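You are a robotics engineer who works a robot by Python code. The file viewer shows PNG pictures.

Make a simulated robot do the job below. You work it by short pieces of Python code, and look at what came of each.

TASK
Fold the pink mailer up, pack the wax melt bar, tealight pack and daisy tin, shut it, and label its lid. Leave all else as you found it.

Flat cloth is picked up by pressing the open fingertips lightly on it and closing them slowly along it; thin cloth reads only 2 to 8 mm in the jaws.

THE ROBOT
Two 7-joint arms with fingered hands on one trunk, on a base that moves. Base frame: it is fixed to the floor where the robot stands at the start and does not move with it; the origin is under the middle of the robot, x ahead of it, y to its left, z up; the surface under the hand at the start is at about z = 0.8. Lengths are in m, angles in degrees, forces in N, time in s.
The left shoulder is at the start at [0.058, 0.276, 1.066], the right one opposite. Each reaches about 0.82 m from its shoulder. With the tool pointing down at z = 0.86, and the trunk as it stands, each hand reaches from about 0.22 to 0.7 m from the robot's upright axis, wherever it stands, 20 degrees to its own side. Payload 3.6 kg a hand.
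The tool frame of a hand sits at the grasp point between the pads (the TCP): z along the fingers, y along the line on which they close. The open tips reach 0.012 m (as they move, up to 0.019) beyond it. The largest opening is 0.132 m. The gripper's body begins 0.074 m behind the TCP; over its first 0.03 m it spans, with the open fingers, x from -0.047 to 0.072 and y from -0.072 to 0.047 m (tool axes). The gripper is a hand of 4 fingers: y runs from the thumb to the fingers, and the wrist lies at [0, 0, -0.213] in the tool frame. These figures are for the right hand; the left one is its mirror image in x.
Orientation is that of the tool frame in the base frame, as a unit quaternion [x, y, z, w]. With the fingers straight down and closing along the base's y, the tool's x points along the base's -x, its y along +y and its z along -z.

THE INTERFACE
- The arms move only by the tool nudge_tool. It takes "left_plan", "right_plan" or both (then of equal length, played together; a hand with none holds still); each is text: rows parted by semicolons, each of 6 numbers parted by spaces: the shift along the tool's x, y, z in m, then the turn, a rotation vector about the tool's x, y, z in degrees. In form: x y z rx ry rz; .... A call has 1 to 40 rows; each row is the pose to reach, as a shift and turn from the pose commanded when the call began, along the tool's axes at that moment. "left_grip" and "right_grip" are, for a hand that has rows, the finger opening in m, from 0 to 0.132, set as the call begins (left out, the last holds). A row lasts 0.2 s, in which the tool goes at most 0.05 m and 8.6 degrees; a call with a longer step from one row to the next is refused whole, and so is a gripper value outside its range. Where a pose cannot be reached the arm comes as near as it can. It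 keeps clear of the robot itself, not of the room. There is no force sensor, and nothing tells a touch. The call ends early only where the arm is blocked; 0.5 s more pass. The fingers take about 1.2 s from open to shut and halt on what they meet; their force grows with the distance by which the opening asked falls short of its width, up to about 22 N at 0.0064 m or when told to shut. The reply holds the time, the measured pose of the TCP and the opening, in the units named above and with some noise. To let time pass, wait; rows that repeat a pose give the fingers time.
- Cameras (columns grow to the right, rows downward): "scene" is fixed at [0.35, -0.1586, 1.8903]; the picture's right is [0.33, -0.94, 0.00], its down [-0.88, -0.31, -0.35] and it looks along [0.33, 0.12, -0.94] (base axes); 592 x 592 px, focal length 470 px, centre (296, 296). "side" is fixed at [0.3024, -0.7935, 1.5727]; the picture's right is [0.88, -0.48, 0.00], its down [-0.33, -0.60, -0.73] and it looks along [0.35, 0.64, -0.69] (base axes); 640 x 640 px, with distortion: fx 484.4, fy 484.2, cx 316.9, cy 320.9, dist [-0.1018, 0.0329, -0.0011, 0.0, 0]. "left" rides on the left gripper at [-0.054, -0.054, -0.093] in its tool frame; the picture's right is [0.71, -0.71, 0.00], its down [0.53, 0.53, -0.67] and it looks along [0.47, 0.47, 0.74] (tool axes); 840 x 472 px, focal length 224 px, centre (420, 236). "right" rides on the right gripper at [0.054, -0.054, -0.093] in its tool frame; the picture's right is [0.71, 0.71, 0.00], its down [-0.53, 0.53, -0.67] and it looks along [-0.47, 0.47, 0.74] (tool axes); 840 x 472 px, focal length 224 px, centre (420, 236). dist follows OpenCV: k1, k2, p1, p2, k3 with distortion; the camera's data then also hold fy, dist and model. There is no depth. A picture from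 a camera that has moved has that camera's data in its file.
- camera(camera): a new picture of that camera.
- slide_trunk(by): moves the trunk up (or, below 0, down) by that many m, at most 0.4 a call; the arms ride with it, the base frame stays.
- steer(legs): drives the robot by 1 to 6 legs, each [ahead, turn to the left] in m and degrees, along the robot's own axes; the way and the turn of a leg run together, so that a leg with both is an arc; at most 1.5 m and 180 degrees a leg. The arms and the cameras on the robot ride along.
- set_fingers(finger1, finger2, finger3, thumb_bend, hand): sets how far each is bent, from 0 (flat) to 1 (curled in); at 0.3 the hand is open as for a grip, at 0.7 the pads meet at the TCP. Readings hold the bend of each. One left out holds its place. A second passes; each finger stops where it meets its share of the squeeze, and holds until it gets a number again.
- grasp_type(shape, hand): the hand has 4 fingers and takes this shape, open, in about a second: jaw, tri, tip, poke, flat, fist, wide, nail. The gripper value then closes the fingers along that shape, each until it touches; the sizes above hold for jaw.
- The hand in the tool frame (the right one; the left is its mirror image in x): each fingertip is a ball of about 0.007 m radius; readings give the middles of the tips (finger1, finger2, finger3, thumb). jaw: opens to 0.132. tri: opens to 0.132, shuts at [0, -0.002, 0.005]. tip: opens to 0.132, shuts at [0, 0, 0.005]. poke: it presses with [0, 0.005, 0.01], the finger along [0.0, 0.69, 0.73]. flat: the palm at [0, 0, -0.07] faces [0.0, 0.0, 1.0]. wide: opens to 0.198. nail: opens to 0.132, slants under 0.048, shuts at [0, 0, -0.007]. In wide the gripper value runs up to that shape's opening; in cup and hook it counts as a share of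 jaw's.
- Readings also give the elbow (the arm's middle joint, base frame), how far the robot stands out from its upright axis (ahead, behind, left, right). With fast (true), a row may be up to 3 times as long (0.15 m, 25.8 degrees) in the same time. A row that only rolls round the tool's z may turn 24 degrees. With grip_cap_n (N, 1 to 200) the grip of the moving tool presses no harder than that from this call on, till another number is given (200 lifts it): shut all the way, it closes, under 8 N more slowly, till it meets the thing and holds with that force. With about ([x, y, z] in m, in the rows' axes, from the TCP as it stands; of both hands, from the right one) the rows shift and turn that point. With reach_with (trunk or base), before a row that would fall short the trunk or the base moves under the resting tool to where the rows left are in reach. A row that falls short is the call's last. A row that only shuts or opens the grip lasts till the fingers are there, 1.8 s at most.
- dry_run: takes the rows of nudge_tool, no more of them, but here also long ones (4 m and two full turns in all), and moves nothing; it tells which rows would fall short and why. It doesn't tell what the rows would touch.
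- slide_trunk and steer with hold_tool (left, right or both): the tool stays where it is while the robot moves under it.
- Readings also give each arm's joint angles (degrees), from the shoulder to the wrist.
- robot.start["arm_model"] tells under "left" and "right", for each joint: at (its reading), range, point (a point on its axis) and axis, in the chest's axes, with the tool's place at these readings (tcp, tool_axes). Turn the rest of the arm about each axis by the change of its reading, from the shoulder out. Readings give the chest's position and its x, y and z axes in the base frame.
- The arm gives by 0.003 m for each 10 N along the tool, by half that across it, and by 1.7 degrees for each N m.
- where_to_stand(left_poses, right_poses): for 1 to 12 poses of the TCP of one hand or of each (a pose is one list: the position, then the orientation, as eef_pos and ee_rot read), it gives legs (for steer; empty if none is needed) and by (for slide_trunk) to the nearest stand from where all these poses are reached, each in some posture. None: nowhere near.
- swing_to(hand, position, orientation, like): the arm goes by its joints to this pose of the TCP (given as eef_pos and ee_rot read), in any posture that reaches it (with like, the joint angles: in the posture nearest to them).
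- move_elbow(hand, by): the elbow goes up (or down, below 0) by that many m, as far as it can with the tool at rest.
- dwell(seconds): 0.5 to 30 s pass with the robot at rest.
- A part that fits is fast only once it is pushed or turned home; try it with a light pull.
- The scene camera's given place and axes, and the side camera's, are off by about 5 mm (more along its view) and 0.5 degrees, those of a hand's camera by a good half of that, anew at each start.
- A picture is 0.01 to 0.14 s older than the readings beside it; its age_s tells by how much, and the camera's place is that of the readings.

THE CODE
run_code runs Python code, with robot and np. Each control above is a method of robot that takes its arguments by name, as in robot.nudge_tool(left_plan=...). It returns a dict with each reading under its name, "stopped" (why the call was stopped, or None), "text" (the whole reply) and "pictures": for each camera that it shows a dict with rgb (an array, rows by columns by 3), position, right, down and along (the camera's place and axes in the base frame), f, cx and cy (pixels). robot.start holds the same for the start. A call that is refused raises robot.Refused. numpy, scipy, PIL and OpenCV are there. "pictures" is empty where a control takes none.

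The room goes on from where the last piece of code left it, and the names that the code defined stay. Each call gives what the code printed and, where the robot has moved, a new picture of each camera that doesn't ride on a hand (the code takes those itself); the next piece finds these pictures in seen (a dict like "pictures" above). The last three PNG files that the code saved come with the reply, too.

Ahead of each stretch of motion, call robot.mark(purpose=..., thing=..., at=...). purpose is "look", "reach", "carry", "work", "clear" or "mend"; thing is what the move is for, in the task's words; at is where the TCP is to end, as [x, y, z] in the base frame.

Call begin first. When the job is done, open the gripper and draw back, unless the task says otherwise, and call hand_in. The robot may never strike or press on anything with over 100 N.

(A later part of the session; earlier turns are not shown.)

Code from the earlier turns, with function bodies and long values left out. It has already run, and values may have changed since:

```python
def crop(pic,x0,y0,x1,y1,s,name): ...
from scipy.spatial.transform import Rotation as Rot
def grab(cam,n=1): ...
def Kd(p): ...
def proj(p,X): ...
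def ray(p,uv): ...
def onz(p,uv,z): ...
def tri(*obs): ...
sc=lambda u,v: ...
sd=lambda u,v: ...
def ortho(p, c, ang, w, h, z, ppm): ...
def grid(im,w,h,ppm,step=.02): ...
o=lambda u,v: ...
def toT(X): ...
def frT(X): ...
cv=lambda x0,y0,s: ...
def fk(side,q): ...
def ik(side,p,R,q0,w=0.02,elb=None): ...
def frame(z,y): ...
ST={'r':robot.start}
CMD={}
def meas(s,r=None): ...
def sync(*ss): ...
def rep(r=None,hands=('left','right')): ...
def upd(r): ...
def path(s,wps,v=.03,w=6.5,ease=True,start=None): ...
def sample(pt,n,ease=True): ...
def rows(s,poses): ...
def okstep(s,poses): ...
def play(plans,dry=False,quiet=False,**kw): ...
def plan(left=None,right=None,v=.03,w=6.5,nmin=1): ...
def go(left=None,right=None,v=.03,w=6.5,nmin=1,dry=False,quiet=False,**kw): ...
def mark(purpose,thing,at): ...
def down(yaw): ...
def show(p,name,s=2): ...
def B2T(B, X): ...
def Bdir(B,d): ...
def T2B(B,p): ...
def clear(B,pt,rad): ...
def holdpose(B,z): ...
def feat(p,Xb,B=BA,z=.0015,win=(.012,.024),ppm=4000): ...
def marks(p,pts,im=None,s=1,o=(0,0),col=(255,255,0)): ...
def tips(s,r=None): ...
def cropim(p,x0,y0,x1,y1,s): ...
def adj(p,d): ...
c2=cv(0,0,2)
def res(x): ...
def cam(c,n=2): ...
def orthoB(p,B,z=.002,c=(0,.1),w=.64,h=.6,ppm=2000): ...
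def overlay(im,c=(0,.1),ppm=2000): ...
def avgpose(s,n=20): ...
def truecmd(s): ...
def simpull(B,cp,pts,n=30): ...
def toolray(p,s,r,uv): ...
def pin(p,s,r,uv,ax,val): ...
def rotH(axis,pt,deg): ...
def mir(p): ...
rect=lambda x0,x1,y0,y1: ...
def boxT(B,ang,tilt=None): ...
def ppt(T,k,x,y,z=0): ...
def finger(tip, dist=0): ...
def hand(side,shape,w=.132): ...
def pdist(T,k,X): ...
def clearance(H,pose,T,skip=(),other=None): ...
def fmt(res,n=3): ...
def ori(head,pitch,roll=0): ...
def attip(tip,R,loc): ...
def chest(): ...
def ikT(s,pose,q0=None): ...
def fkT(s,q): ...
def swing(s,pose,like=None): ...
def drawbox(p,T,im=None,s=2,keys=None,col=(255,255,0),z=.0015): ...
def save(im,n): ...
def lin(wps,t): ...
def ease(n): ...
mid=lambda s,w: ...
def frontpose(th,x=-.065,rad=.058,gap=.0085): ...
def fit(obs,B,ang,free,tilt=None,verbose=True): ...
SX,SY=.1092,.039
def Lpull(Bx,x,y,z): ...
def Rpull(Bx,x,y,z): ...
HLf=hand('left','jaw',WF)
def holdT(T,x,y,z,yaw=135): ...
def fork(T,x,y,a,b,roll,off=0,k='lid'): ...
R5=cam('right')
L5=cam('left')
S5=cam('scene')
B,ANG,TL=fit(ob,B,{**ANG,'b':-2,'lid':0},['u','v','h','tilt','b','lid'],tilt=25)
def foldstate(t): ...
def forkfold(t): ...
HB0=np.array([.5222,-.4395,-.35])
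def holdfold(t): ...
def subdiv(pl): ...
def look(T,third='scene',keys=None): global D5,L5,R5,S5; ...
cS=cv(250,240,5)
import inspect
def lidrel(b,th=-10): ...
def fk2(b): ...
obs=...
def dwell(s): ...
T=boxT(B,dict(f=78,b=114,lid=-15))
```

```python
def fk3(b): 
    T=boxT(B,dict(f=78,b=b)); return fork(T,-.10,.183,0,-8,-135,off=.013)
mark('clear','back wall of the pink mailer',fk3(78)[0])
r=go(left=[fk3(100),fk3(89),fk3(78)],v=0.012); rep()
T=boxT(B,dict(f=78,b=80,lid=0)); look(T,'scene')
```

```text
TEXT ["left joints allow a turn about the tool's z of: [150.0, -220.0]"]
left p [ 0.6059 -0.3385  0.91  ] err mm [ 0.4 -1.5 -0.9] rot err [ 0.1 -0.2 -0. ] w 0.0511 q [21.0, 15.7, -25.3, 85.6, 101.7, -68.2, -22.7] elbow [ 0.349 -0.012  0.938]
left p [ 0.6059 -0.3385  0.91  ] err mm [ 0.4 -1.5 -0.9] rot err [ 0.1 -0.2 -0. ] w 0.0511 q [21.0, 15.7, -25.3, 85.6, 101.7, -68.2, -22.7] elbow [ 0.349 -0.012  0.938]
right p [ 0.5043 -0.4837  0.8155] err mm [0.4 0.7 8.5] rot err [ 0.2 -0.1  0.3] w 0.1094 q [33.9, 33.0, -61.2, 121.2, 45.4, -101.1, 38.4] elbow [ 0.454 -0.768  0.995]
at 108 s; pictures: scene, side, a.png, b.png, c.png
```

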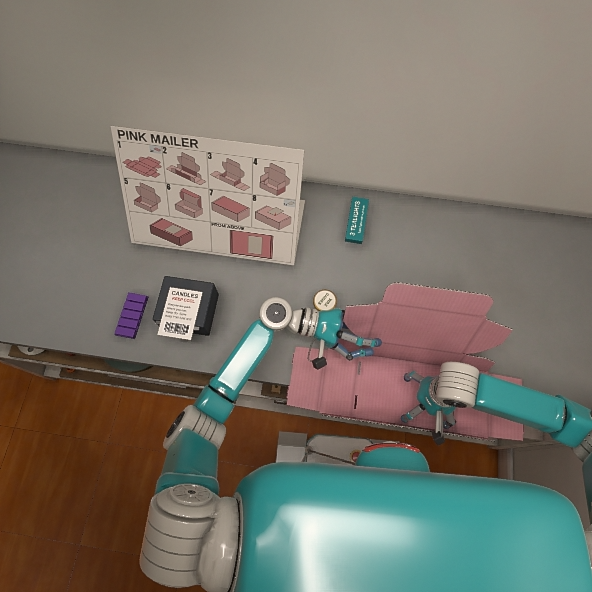

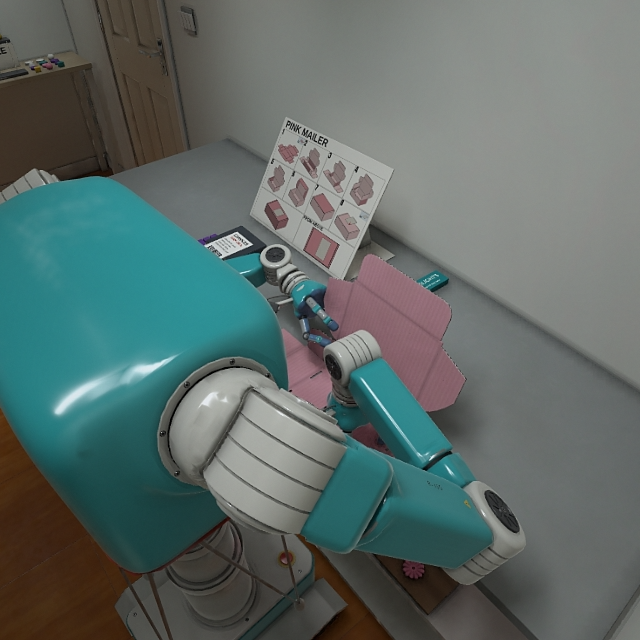

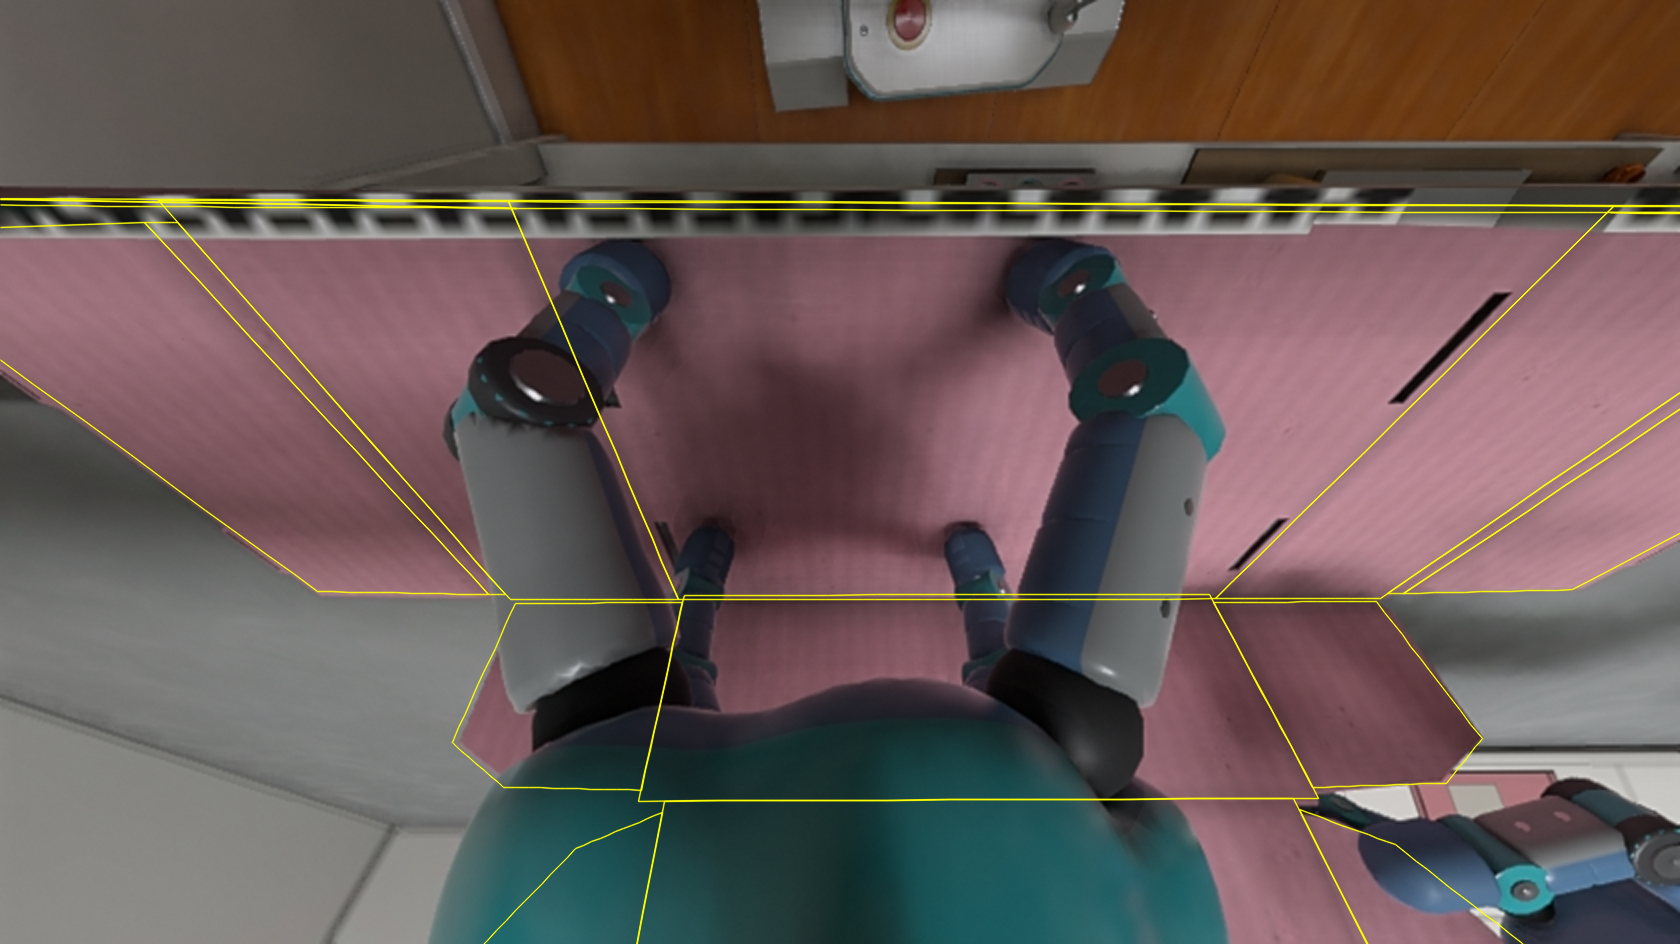

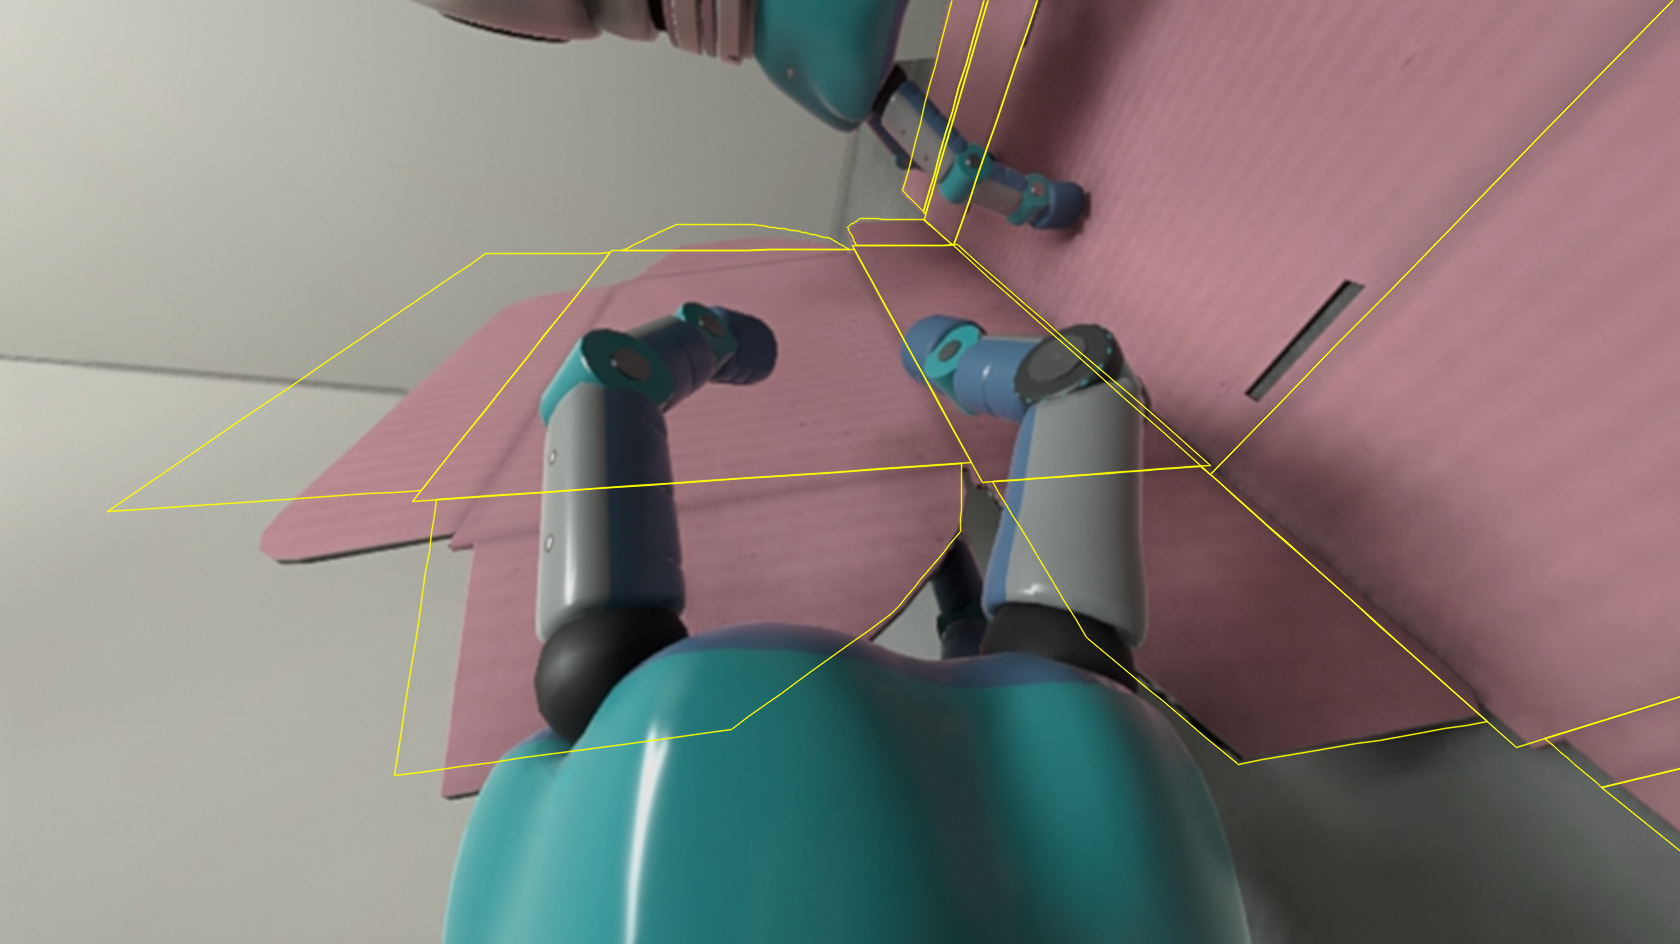

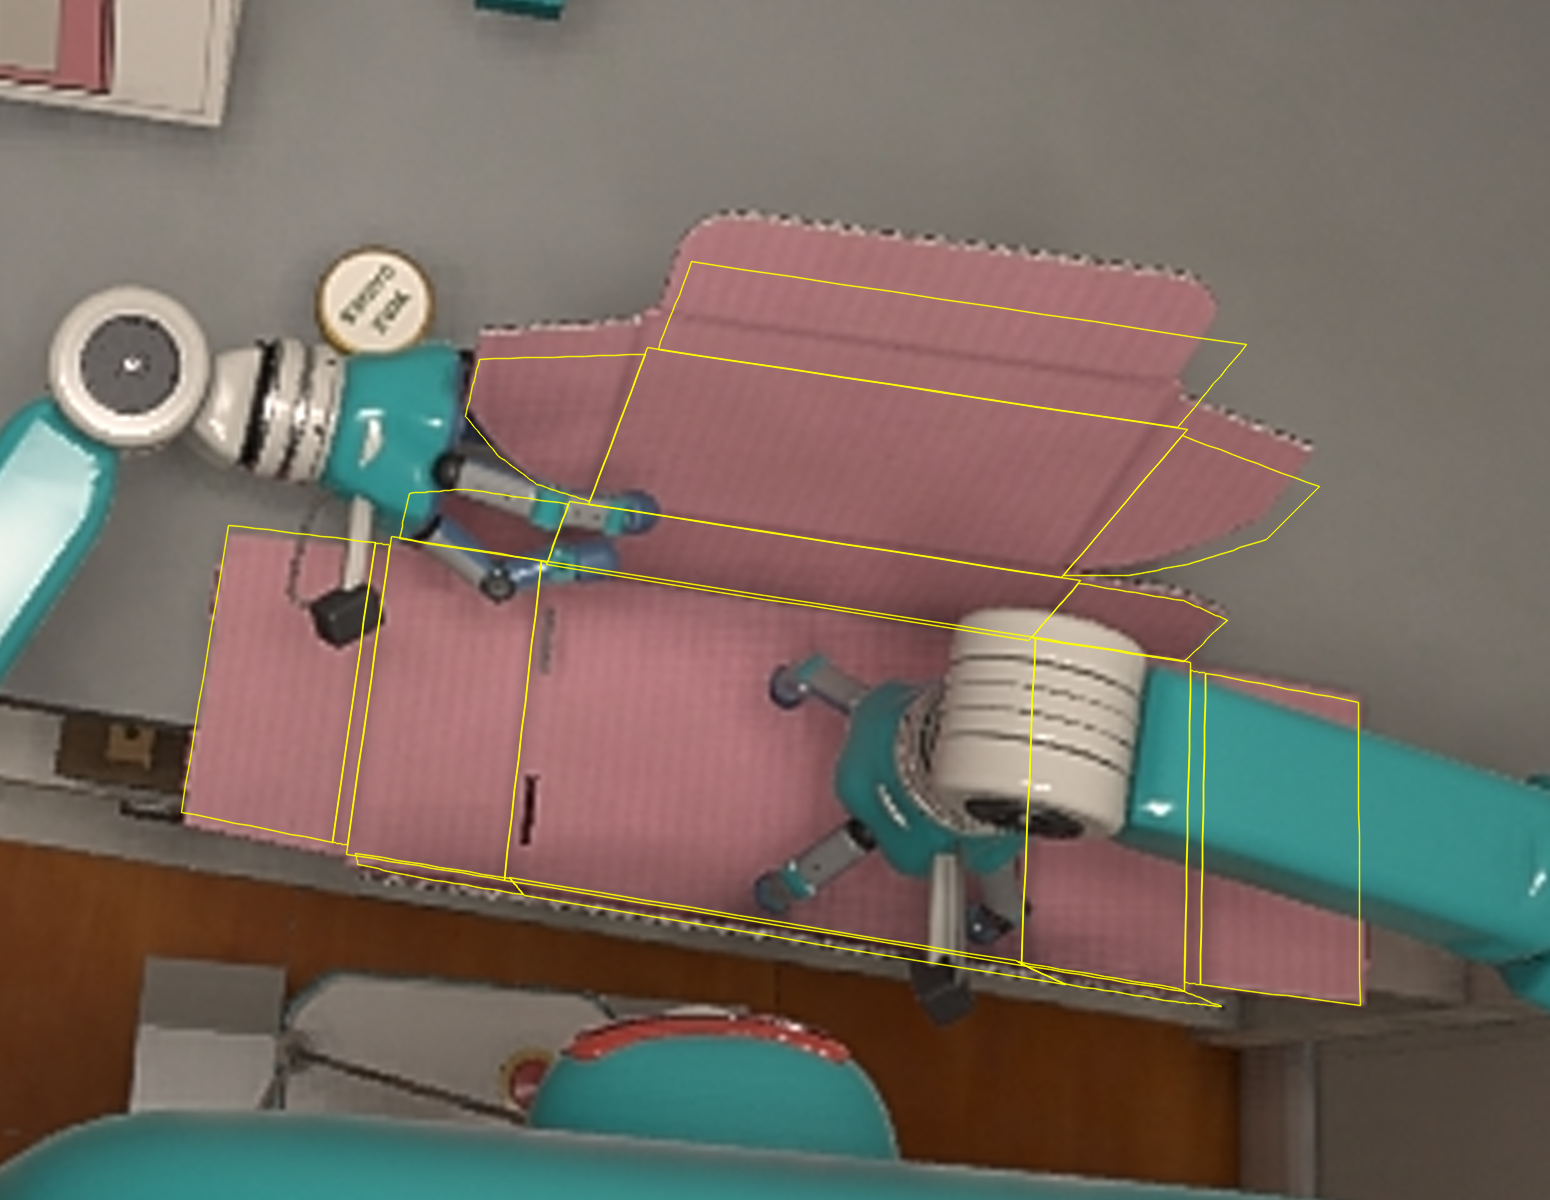

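```python
L6,R6,S6=L5,R5,S5
obs=[(L6,'wL',(-0.166488,0.260633),c2(442,797)),(L6,'lid',(-0.104055,0.2898675),c2(449,548)),
     (L6,'eBL',(-0.182344,0.077298),c2(1485,718)),
     (L6,'eBL',(-0.182344,0.127839),c2(1240,760)),
     (L6,'oL',(-0.186308,0.0739286),c2(1530,748)),
     (R6,'eBR',(0.182344,0.127839),c2(459,742)),(R6,'eBL',(-0.182344,0.127839),c2(1482,740)),
     (R6,'iR',(0.262615,0.067388),c2(318,594)),(R6,'iL',(-0.262615,0.067388),c2(1592,589)),
     (R6,'base',(-SX,-0.039-0.0),c2(1450,348)),(R6,'base',(-SX,0.039),c2(1259,545)),(L6,'base',(-SX,0.039),c2(1304,341)),
     (S6,'iL',(-0.262615,-0.067388),cS(183,823)),(S6,'iL',(-0.262615,0.067388),cS(228,533)),(S6,'iR',(0.262615,-0.067388),cS(1362,1001)),(S6,'iR',(0.262615,0.067388),cS(1360,696)),
     (S6,'wL',(-0.166488,0.260633),cS(480,333)),(S6,'wR',(0.166488,0.260633),cS(1310,447))]
print(SX,SY)
Bn,An=fit(obs,B,dict(f=78,b=80,lid=-8),['u','v','h','b','lid'])
print(Bn,An)
T=boxT(Bn,An)
tp=tips('left')
for p in tp: print(np.round(np.linalg.inv(T['lid'])@np.r_[p,1],4))
print(fmt(clearance(HLf,meas('left'),T)))
```

```text
0.1092 0.039
{'u': np.float64(520.2), 'v': np.float64(-437.2), 'h': np.float64(0.2), 'b': np.float64(78.5), 'lid': np.float64(-4.7)} res [ 0.6  0.6  0.5 -0.6  0.9 -0.6 -0.   0.4  0.8 -1.5  0.2  0.7  0.2 -0.9  0.9 -0.4 -1.3 -2.  -1.5  0.  -1.4 -0.9 -0.1  1.8 -0.  -1.1 -0.4 -0.3  0.1 -0.6 -1.2
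  0.5  0.3 -0.4  1.2  0.7]
[ 0.5202 -0.4372  0.2013] {'f': 78, 'b': np.float64(78.49349564264111), 'lid': np.float64(-4.662827068332004)}
[-0.0905  0.2011  0.0379  1.    ]
[-0.0905  0.2049 -0.0068  1.    ]
[-0.0953  0.1616 -0.0085  1.    ]
[-0.0967  0.1569  0.0361  1.    ]
f2m/wL:-2 f2m/lid:-1 f3tip/b:11
at 108 s; pictures: none, as the robot has not moved
```

```python
B=Bn.copy()
def fk4(b,x): 
    T=boxT(B,dict(f=78,b=b,lid=-6)); return fork(T,x,.188,0,-8,-135,off=.013)
mark('clear','back wall of the pink mailer',fk4(69,-.125)[0])
r=go(left=[fk4(75,-.108),fk4(69,-.125)],v=0.012); rep()
T=boxT(B,dict(f=78,b=73,lid=-8)); look(T,'scene')
```

```text
TEXT ["left joints allow a turn about the tool's z of: [160.0, -210.0]"]
left p [ 0.627  -0.3117  0.913 ] err mm [-0.1  0.1  0.9] rot err [ 0.1 -0.1 -0.1] w 0.0512 q [24.8, 17.4, -23.5, 79.0, 106.7, -72.5, -11.5] elbow [ 0.368 -0.004  0.947]
left p [ 0.627  -0.3117  0.913 ] err mm [-0.1  0.1  0.9] rot err [ 0.1 -0.1 -0.1] w 0.0512 q [24.8, 17.4, -23.5, 79.0, 106.7, -72.5, -11.5] elbow [ 0.368 -0.004  0.947]
right p [ 0.5042 -0.4836  0.8155] err mm [0.3 0.8 8.5] rot err [ 0.4 -0.5  0.3] w 0.1087 q [33.8, 33.1, -61.3, 121.4, 45.1, -100.9, 38.4] elbow [ 0.449 -0.764  0.993]
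at 109 s; pictures: scene, side, a.png, b.png, c.png
```

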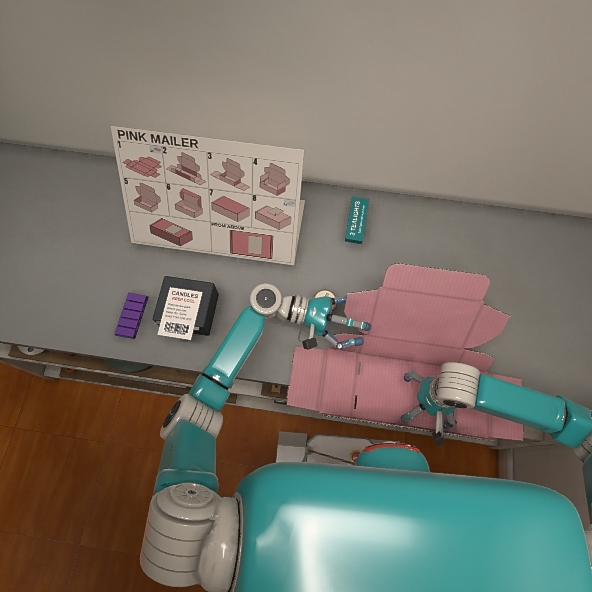

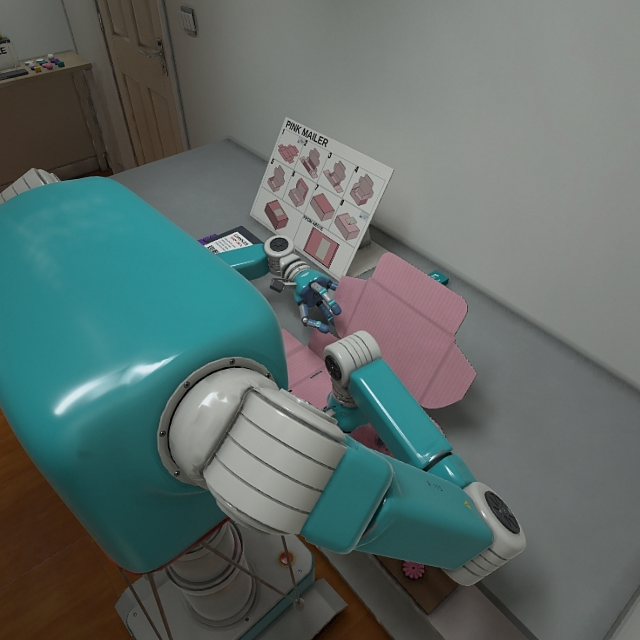

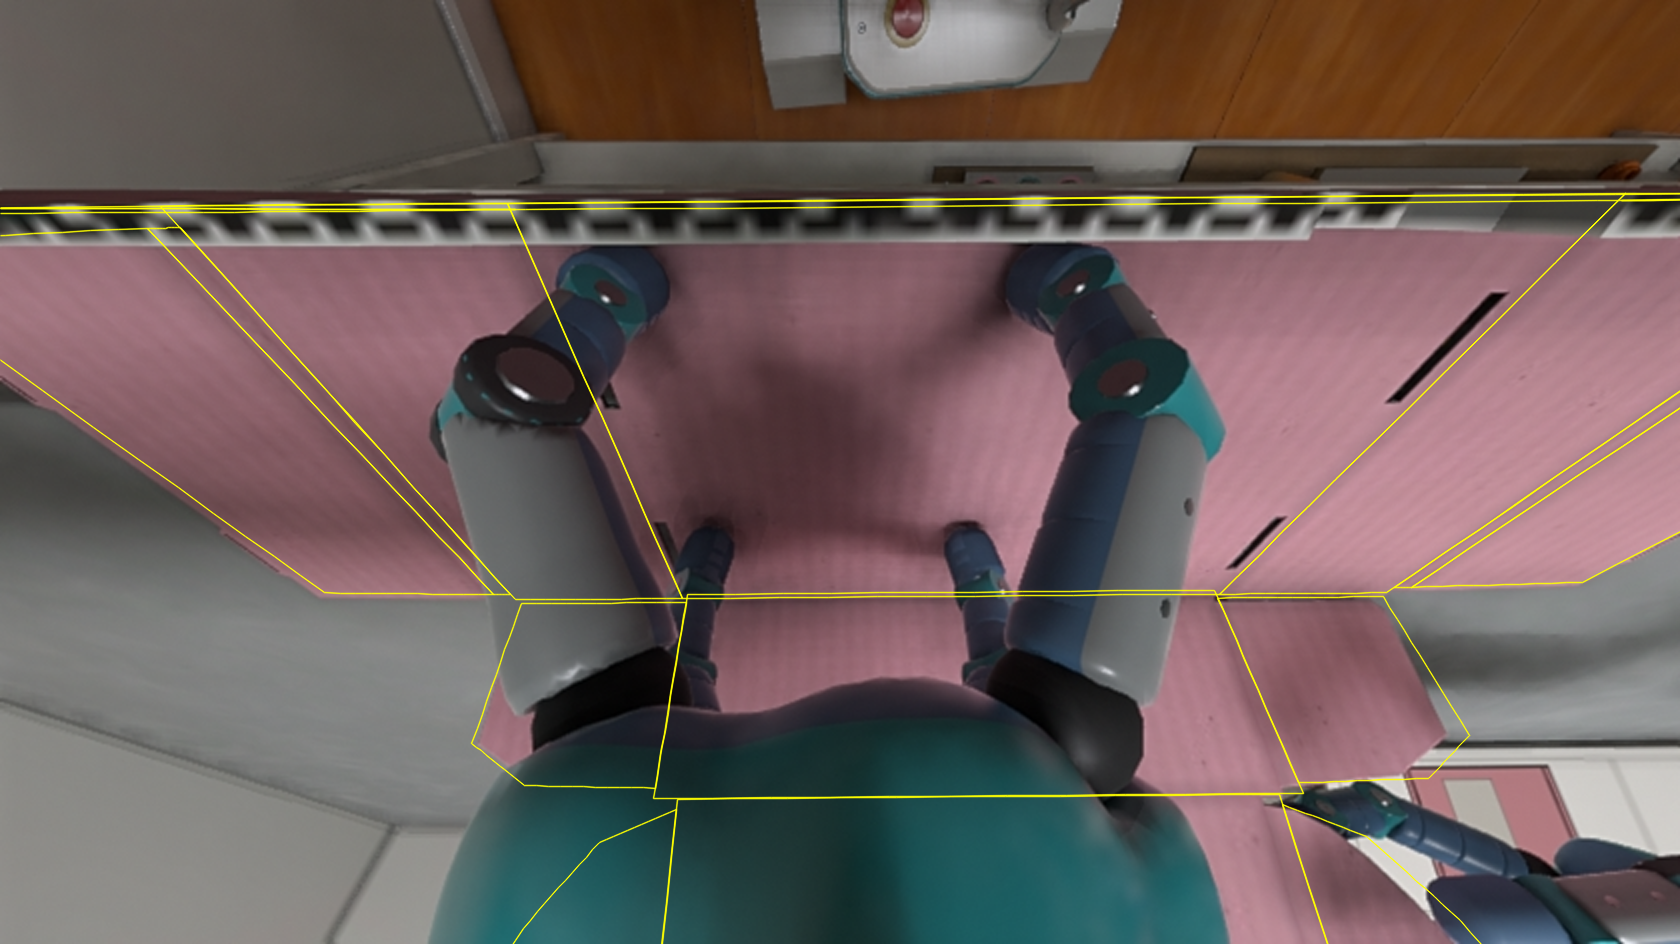

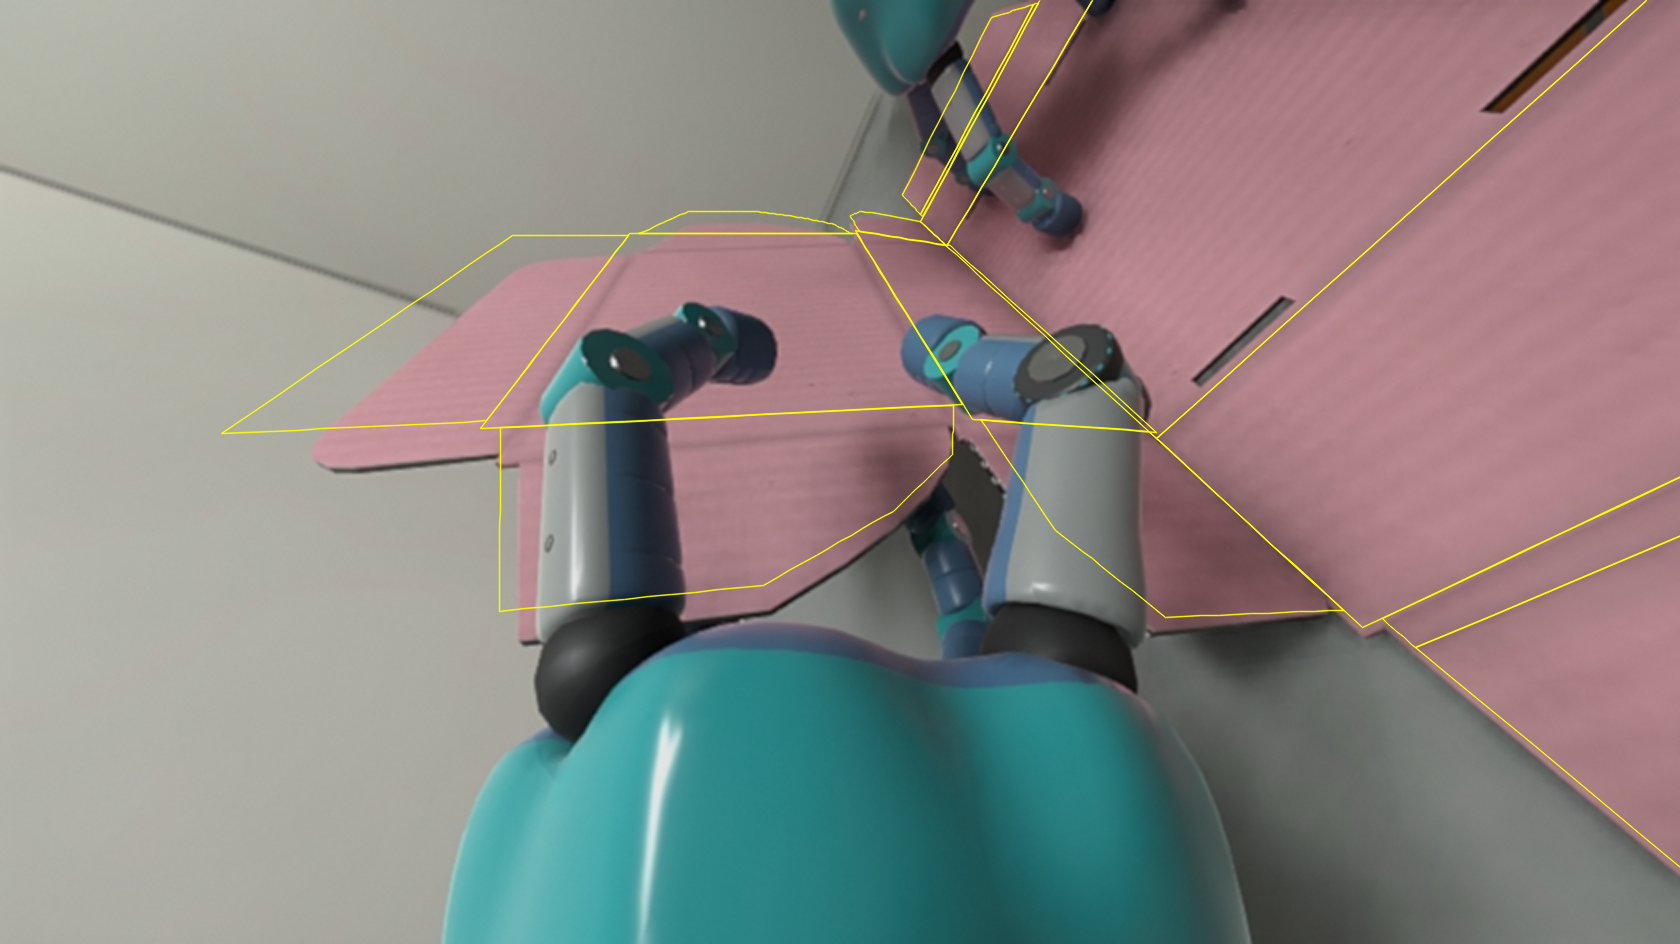

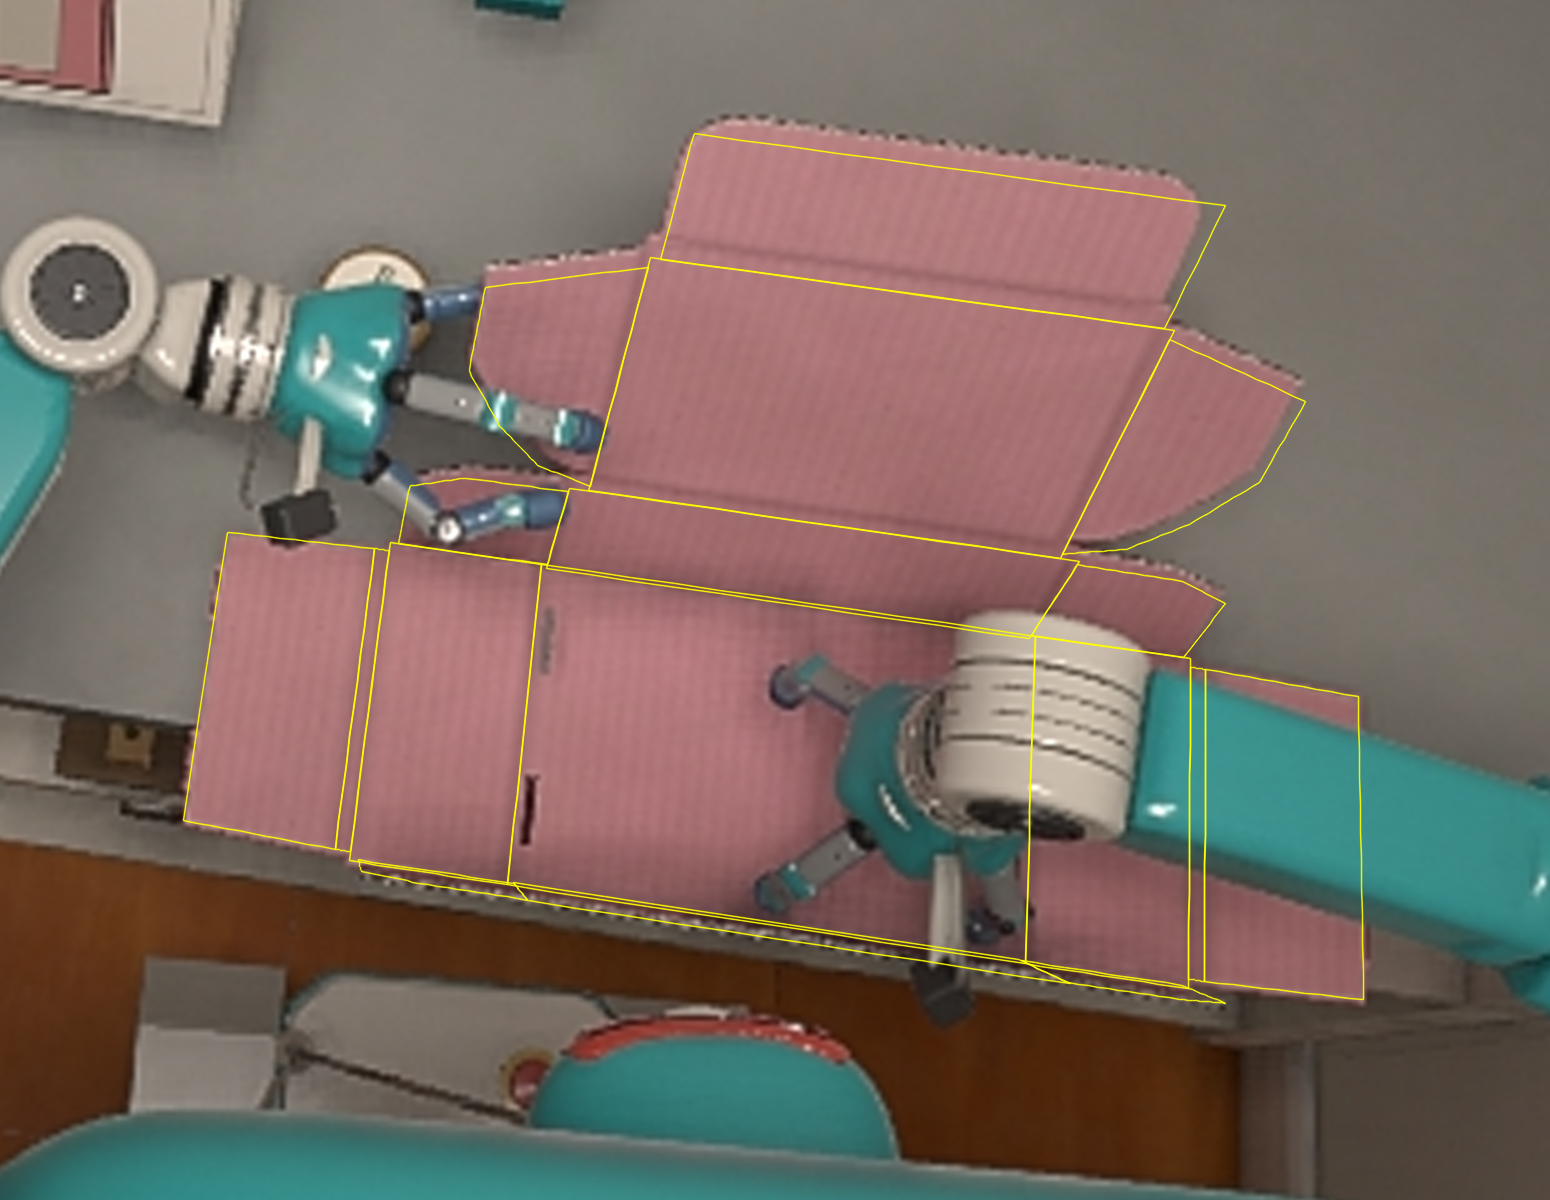

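```python
L7,R7,S7=L5,R5,S5
obs=[(L7,'wL',(-0.166488,0.260633),c2(519,641)),(L7,'lid',(-0.104055,0.2898675),c2(497,464)),(L7,'wL',(-0.166488,0.210092),c2(772,609)),
     (L7,'eBL',(-0.182344,0.077298),c2(1333,613)),
     (L7,'oL',(-0.186308,0.0739286),c2(1366,636)),
     (R7,'eBR',(0.182344,0.127839),c2(477,744)),(R7,'eBL',(-0.182344,0.127839),c2(1447,741)),
     (R7,'iR',(0.262615,0.067388),c2(320,597)),(R7,'iL',(-0.262615,0.067388),c2(1586,589)),
     (R7,'base',(-SX,-0.039-0.0),c2(1446,347)),(R7,'base',(-SX,0.039),c2(1256,543)),(L7,'base',(-SX,0.039),c2(1243,341)),
     (S7,'iL',(-0.262615,-0.067388),cS(183,823)),(S7,'iL',(-0.262615,0.067388),cS(228,533)),(S7,'iR',(0.262615,-0.067388),cS(1362,1001)),(S7,'iR',(0.262615,0.067388),cS(1360,696)),
     (S7,'wL',(-0.166488,0.260633),cS(486,270)),(S7,'wR',(0.166488,0.260633),cS(1302,385))]
Bn,An=fit(obs,B,dict(f=78,b=70,lid=-5),['u','v','h','b','lid'])
print(Bn,An)
T=boxT(Bn,An)
tp=tips('left')
for p in tp: print(np.round(np.linalg.inv(T['lid'])@np.r_[p,1],4))
print(fmt(clearance(HLf,meas('left'),T)))
save(crop(S7,(100,115,315,275),6),'a.png') if False else None
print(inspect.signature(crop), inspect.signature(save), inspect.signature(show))
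```

```text
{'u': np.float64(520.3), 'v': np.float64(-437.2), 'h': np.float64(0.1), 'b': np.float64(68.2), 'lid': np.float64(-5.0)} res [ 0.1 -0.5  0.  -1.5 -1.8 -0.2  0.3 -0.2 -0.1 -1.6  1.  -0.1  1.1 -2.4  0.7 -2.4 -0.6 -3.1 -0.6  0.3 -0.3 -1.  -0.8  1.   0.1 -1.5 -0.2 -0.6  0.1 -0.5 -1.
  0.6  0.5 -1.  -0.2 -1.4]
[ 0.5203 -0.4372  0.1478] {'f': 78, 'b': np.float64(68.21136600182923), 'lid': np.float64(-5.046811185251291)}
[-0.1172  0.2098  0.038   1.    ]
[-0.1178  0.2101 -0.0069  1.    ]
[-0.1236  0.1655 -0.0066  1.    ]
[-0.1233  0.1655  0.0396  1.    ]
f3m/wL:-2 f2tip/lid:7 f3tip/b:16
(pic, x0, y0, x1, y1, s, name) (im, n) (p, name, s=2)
at 109 s; pictures: none, as the robot has not moved
```

```python
B=Bn.copy()
def mind(c,ex=()):
    v=[x for x in c if not any((a is None or x[1].startswith(a)) and (b is None or x[2]==b) for a,b in ex)]
    return v[0]
Tb=boxT(B,dict(f=78,b=136,lid=3))
# right hold candidates
import itertools
def tiltpose(pose,axis,deg,about):
    Rr=Rot.from_rotvec(np.array(axis)/np.linalg.norm(axis)*np.radians(deg)).as_matrix()
    return (about+Rr@(pose[0]-about), Rr@pose[1])
print(holdT(boxT(B,{}),.045,-.018,.007), meas('right'))
for w in (0.06,0.07,0.08,0.11):
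    H=hand('right','jaw',w); a=(w/2+.007)/2**.5
    for X in (0.222,0.228,0.234,0.25):
        p=holdT(boxT(B,{}),X,.018,.0135)
        out=[]
        for b in (90,110,125,136):
            c=clearance(H,p,boxT(B,dict(f=78,b=b,lid=3)))
            m=mind(c,[(None,'table'),(None,'oR'),(None,'iR'),(None,'sR'),(None,'base')]); out.append((b,round(m[0]),m[1],m[2]))
        print(w,X,round(X-a,3),round(X+a,3),out)
print(ikT('right',holdT(boxT(B,{}),.228,.018,.007)))
for b in (110,120,130,137):
    best=[]
    T=boxT(B,dict(f=78,b=b,lid=3))
    for a,bb,lag in itertools.product((0,-8,8,-15,15),(-8,-16,-24),(0,10,-10,20,-20)):
        for off in (0.006,0.009,0.012,0.015,0.018):
            p=fork(T,-.10,.183,a,bb,-135+lag,off=off)
            c=clearance(HLf,p,T)
            back=min(x[0] for x in c if x[2] in('lid','wL'))
            m=mind(c,[(None,'lid'),(None,'wL')])
            if -2.5<back<1: best.append((round(m[0]),a,bb,lag,off,round(back),m[1],m[2],c[0][1]))
    best.sort(key=lambda x:-x[0]); print(b,best[:6],[x for x in best if x[1:4]==(0,-8,0)])
```

```text
(array([ 0.5025, -0.4823,  0.807 ]), array([[-0.7089,  0.7053,  0.    ],
       [ 0.7053,  0.7089,  0.    ],
       [ 0.    ,  0.    , -1.    ]])) (array([ 0.5042, -0.4836,  0.8155]), array([[-0.7065,  0.7077,  0.0082],
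       [ 0.7077,  0.7064,  0.007 ],
       [-0.0008,  0.0107, -0.9999]]))
0.06 0.222 0.196 0.248 [(90, 8, 'f2p', 'eBR'), (110, -8, 'f2p', 'eBR'), (125, -2, 'f2m', 'eBR'), (136, 1, 'f2m', 'eBR')]
0.06 0.228 0.202 0.254 [(90, 9, 'f2p', 'eBR'), (110, -2, 'f2p', 'eBR'), (125, 3, 'f2m', 'eBR'), (136, 6, 'f2m', 'eBR')]
0.06 0.234 0.208 0.26 [(90, 12, 'f2p', 'eBR'), (110, 4, 'f2p', 'eBR'), (125, 8, 'f2m', 'eBR'), (136, 12, 'f2m', 'eBR')]
0.06 0.25 0.224 0.276 [(90, 24, 'f2p', 'eBR'), (110, 20, 'f2p', 'eBR'), (125, 22, 'f2p', 'eBR'), (136, 26, 'f2m', 'eBR')]
0.07 0.222 0.192 0.252 [(90, 6, 'f2p', 'eBR'), (110, -8, 'f2m', 'eBR'), (125, -4, 'f2m', 'eBR'), (136, -1, 'f2m', 'eBR')]
0.07 0.228 0.198 0.258 [(90, 6, 'f2p', 'eBR'), (110, -4, 'f2p', 'eBR'), (125, 2, 'f2m', 'eBR'), (136, 5, 'f2m', 'eBR')]
0.07 0.234 0.204 0.264 [(90, 9, 'f2p', 'eBR'), (110, 2, 'f2p', 'eBR'), (125, 7, 'f2m', 'eBR'), (136, 10, 'f2m', 'eBR')]
0.07 0.25 0.22 0.28 [(90, 21, 'f2p', 'eBR'), (110, 18, 'f2p', 'eBR'), (125, 21, 'f2p', 'eBR'), (136, 25, 'f2m', 'eBR')]
0.08 0.222 0.189 0.255 [(90, 4, 'f2p', 'eBR'), (110, -8, 'f2m', 'eBR'), (125, -5, 'f2m', 'eBR'), (136, -3, 'f2m', 'eBR')]
0.08 0.228 0.195 0.261 [(90, 4, 'f2p', 'eBR'), (110, -5, 'f2m', 'eBR'), (125, 0, 'f2m', 'eBR'), (136, 3, 'f2m', 'eBR')]
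0.08 0.234 0.201 0.267 [(90, 6, 'f2p', 'eBR'), (110, 0, 'f2p', 'eBR'), (125, 6, 'f2m', 'eBR'), (136, 8, 'f2m', 'eBR')]
0.08 0.25 0.217 0.283 [(90, 19, 'f2p', 'eBR'), (110, 16, 'f2p', 'eBR'), (125, 20, 'f2m', 'eBR'), (136, 23, 'f2m', 'eBR')]
0.11 0.222 0.178 0.266 [(90, 0, 'f2p', 'eBR'), (110, -9, 'f2m', 'eBR'), (125, -8, 'f2d', 'eBR'), (136, -8, 'f2d', 'eBR')]
0.11 0.228 0.184 0.272 [(90, 0, 'f2p', 'eBR'), (110, -8, 'f2m', 'eBR'), (125, -6, 'f2d', 'eBR'), (136, -7, 'f2d', 'eBR')]
0.11 0.234 0.19 0.278 [(90, 1, 'f2p', 'eBR'), (110, -2, 'f2m', 'eBR'), (125, -1, 'f2m', 'eBR'), (136, -1, 'f2d', 'eBR')]
0.11 0.25 0.206 0.294 [(90, 14, 'f2p', 'eBR'), (110, 13, 'f2m', 'eBR'), (125, 15, 'f2m', 'eBR'), (136, 15, 'f2d', 'eBR')]
(array([ 23.2354,  63.3228, -50.1318, 122.2229,  55.8993, -82.2571,  16.0822]), np.float64(0.009530888142262705), array([ 0.3814, -0.9019,  1.0748]))
110 [(18, 0, -8, 10, 0.009, 0, 'f3tip', 'b', 'f2m'), (18, 0, -16, 10, 0.006, -2, 'thtip', 'b', 'palm'), (17, -15, -16, 10, 0.006, -1, 'f3tip', 'b', 'palm'), (16, -8, -8, 10, 0.009, 0, 'f3tip', 'b', 'f2tip'), (15, -15, -8, 10, 0.009, -1, 'thp', 'eBL', 'f2tip'), (13, 0, -8, 20, 0.006, -2, 'thtip', 'b', 'f2m')] [(8, 0, -8, 0, 0.015, -2, 'f3tip', 'b', 'f2m')]
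120 [(17, -15, -16, 10, 0.006, -1, 'f3tip', 'b', 'palm'), (16, -8, -8, 10, 0.009, 0, 'f3tip', 'b', 'f2tip'), (15, -15, -8, 10, 0.009, -1, 'thp', 'eBL', 'f2tip'), (13, 0, -8, 20, 0.006, -2, 'thtip', 'b', 'f2m'), (11, 0, -8, 10, 0.009, 0, 'cam', 'eFL', 'f2m'), (11, -15, -16, 0, 0.006, -1, 'f3tip', 'b', 'palm')] [(2, 0, -8, 0, 0.015, -2, 'cam', 'eFL', 'f2m')]
130 [(17, -15, -16, 10, 0.006, -1, 'f3tip', 'b', 'palm'), (15, -15, -8, 10, 0.009, -1, 'thp', 'eBL', 'f2tip'), (11, -8, -8, 10, 0.009, 0, 'cam', 'iL', 'f2tip'), (11, -15, -16, 0, 0.006, -1, 'f3tip', 'b', 'palm'), (9, -8, -8, 0, 0.012, 1, 'f3tip', 'b', 'palm'), (9, -15, -16, 0, 0.009, -2, 'f3tip', 'b', 'palm')] [(-1, 0, -8, 0, 0.015, -2, 'cam', 'eFL', 'f2m')]
137 [(17, -15, -16, 10, 0.006, -1, 'f3tip', 'b', 'palm'), (11, -15, -16, 0, 0.006, -1, 'f3tip', 'b', 'palm'), (9, -15, -16, 0, 0.009, -2, 'f3tip', 'b', 'palm'), (8, -15, -8, 0, 0.012, 0, 'f3tip', 'b', 'f2tip'), (7, -15, -8, -10, 0.006, 1, 'f3tip', 'b', 'f1p'), (6, -8, -8, -10, 0.009, 0, 'f3tip', 'b', 'f3tip')] [(-6, 0, -8, 0, 0.015, -2, 'cam', 'iL', 'cam')]
at 109 s; pictures: none, as the robot has not moved
```

```python
am=robot.start['arm_model']['right']
print(am.keys() if isinstance(am,dict) else type(am))
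print({k:(v if k!='joints' else [j['range'] for j in v]) for k,v in am.items()})
print([k for k in ST['r'].keys()])
for k in ST['r']:
    if 'chest' in k or 'stand' in k or 'trunk' in k or 'out' in k: print(k,ST['r'][k])
def low(p,d): return (p[0]-np.array([0,0,d]),p[1])
T0=boxT(B,{})
for d in (0,0.05,0.08,0.11):
    print('raise',d)
    for nm_,s,p in [('holdR',"right",holdT(T0,.24,.02,.007)),('earR','right',holdT(T0,.165,.02,.045,90)),('earR2','right',holdT(T0,.165,.02,.045,180)),('pinchR','right',holdT(T0,.112,0,.03)),('topR','right',holdT(T0,.15,0,.11)),
                    ('fork136','left',fork(boxT(B,dict(b=136)),-.1,.183,-15,-16,-125,off=.006)),('fork60','left',fork(boxT(B,dict(b=58)),-.1,.183,0,-8,-135,off=.013))]:
        q,e,el=ikT(s,low(p,d)); print('  ',nm_,q.round(0),round(e,4),(el+[0,0,d]).round(3))
```

```text
dict_keys(['at', 'range', 'point', 'axis', 'slides', 'tcp', 'tool_axes'])
{'at': [75.17, 53.81, -39.35, 89.7, 84.78, -115.22, -41.72], 'range': [[-66.0, 170.0], [-23.0, 147.0], [-147.0, 147.0], [2.0, 144.0], [-164.0, 164.0], [-115.0, 115.0], [-172.0, 172.0]], 'point': [[0.0188, -0.2146, 0.0014], [0.0382, -0.2782, 0.0157], [0.1108, -0.3372, 0.014], [0.2967, -0.4551, 0.0235], [0.3715, -0.4114, 0.0664], [0.4825, -0.2792, 0.1588], [0.4869, -0.2792, 0.104]], 'axis': [[-0.0003, -0.9553, 0.2955], [-0.255, -0.2857, -0.9238], [0.7759, -0.6306, -0.0191], [-0.2846, -0.3769, 0.8814], [0.567, 0.6752, 0.4718], [0.7438, -0.6658, 0.0588], [0.0785, -0.0003, -0.9969]], 'slides': [False, False, False, False, False, False, False], 'tcp': [0.4992, -0.2792, -0.0534], 'tool_axes': [[-0.9969, 0.0003, -0.0785], [0.0003, 1.0, -0.0003], [0.0785, -0.0003, -0.9969]]}
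['stopped', 'text', 'clock', 'left_eef_pos', 'left_ee_rot', 'left_gripper_width', 'left_shape', 'left_bend', 'left_fingertips', 'left_joint angles', 'left_elbow', 'right_eef_pos', 'right_ee_rot', 'right_gripper_width', 'right_shape', 'right_bend', 'right_fingertips', 'right_joint angles', 'right_elbow', 'trunk travel left (down, up)', 'robot x, y, heading', 'stands out', 'chest position', 'chest axes', 'pictures', 'arm_model', "right joints allow a turn about the tool's z of", 'cut short', "left joints allow a turn about the tool's z of"]
trunk travel left (down, up) [-0.486, 0.189]
stands out [0.493, 0.26, 0.426, 0.48]
chest position [0.274, -0.3248, 1.2083]
chest axes [[0.9683, 0.2495, -0.0122], [-0.2496, 0.9684, -0.0002], [0.0117, 0.0032, 0.9999]]
right joints allow a turn about the tool's z of [150.0, -290.0]
left joints allow a turn about the tool's z of [160.0, -210.0]
raise 0
   holdR [ 23.  65. -49. 122.  57. -81.  14.] 0.0103 [ 0.377 -0.908  1.082]
   earR [  22.   47.  -39.  126.   51. -103.   63.] 0.0044 [ 0.393 -0.846  1.009]
   earR2 [ 37.  58. -58. 126.  60. -88. -16.] 0.0122 [ 0.437 -0.871  1.083]
   pinchR [ 32.  45. -56. 126.  51. -98.  32.] 0.0029 [ 0.434 -0.825  1.022]
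   topR [  34.   53.  -44.  135.   65. -105.   33.] 0.0055 [ 0.437 -0.858  1.062]
   fork136 [ 10.  25. -36. 109.  82. -58. -71.] 0.0105 [0.277 0.033 0.927]
   fork60 [ 29.  14. -25.  71. 107. -72. -10.] 0.0021 [ 0.385 -0.028  0.952]
raise 0.05
   holdR [ 22.  61. -54. 114.  52. -75.  13.] 0.01 [ 0.376 -0.897  1.111]
   earR [ 19.  45. -43. 119.  46. -96.  60.] 0.0039 [ 0.379 -0.843  1.048]
   earR2 [ 35.  56. -64. 120.  54. -82. -18.] 0.0125 [ 0.433 -0.864  1.117]
   pinchR [ 29.  43. -60. 119.  45. -91.  29.] 0.0033 [ 0.422 -0.821  1.058]
   topR [ 30.  53. -50. 131.  57. -98.  30.] 0.005 [ 0.423 -0.859  1.098]
   fork136 [  8.  23. -37. 100.  85. -57. -82.] 0.0125 [0.268 0.02  0.97 ]
   fork60 [ 29.  10. -25.  58. 108. -74. -21.] 0.0082 [ 0.388 -0.045  1.001]
raise 0.08
   holdR [ 21.  59. -57. 109.  50. -72.  12.] 0.0101 [ 0.376 -0.889  1.128]
   earR [ 18.  44. -46. 115.  43. -92.  58.] 0.0038 [ 0.374 -0.838  1.071]
   earR2 [ 34.  54. -67. 116.  51. -78. -18.] 0.0128 [ 0.432 -0.859  1.137]
   pinchR [ 28.  42. -62. 114.  43. -87.  28.] 0.0038 [ 0.416 -0.817  1.08 ]
   topR [ 29.  52. -53. 128.  53. -94.  28.] 0.0049 [ 0.416 -0.857  1.119]
   fork136 [  7.  21. -37.  94.  86. -57. -88.] 0.014 [0.265 0.01  0.996]
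   fork60 [ 31.   8. -24.  49. 108. -76. -28.] 0.0153 [ 0.396 -0.059  1.034]
raise 0.11
   holdR [ 21.  56. -59. 104.  48. -68.  10.] 0.0104 [ 0.376 -0.879  1.145]
   earR [ 17.  43. -48. 110.  40. -87.  57.] 0.0039 [ 0.369 -0.833  1.094]
   earR2 [ 34.  52. -70. 111.  49. -74. -19.] 0.0133 [ 0.431 -0.851  1.156]
   pinchR [ 27.  41. -64. 109.  41. -83.  26.] 0.0044 [ 0.411 -0.811  1.102]
   topR [ 27.  51. -56. 124.  49. -90.  27.] 0.005 [ 0.41  -0.854  1.14 ]
   fork136 [  7.  18. -36.  87.  88. -57. -95.] 0.016 [ 0.264 -0.001  1.022]
   fork60 [ 35.   5. -23.  35. 109. -78. -38.] 0.0349 [ 0.413 -0.077  1.075]
at 109 s; pictures: none, as the robot has not moved
```

```python
mark('clear','back wall of the pink mailer',fk4(56,-.115)[0])
for b in (62,56): print(fmt(clearance(HLf,fk4(b,-.115),boxT(B,dict(f=78,b=b,lid=-5)))))
r=go(left=[fk4(62,-.12),fk4(56,-.115)],v=0.012); rep()
T=boxT(B,dict(f=78,b=62,lid=-6)); look(T,'scene')
```

```text
f3m/wL:0 f2tip/lid:3 f3tip/b:14
f3m/wL:0 f2tip/lid:3 f3tip/b:14
TEXT ["left joints allow a turn about the tool's z of: [170.0, -200.0]"]
left p [ 0.6513 -0.3227  0.902 ] err mm [-0.1 -0.8  0.3] rot err [ 0.   0.2 -0.3] w 0.0512 q [30.8, 14.4, -24.2, 66.7, 109.5, -75.0, -4.6] elbow [ 0.398 -0.026  0.961]
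left p [ 0.6513 -0.3227  0.902 ] err mm [-0.1 -0.8  0.3] rot err [ 0.   0.2 -0.3] w 0.0512 q [30.8, 14.4, -24.2, 66.7, 109.5, -75.0, -4.6] elbow [ 0.398 -0.026  0.961]
right p [ 0.5043 -0.4823  0.8148] err mm [0.3 2.1 7.8] rot err [ 0.1 -0.5  0.3] w 0.1109 q [33.8, 33.0, -61.4, 121.5, 44.9, -101.2, 38.6] elbow [ 0.452 -0.768  0.994]
at 110 s; pictures: scene, side, a.png, b.png, c.png
```

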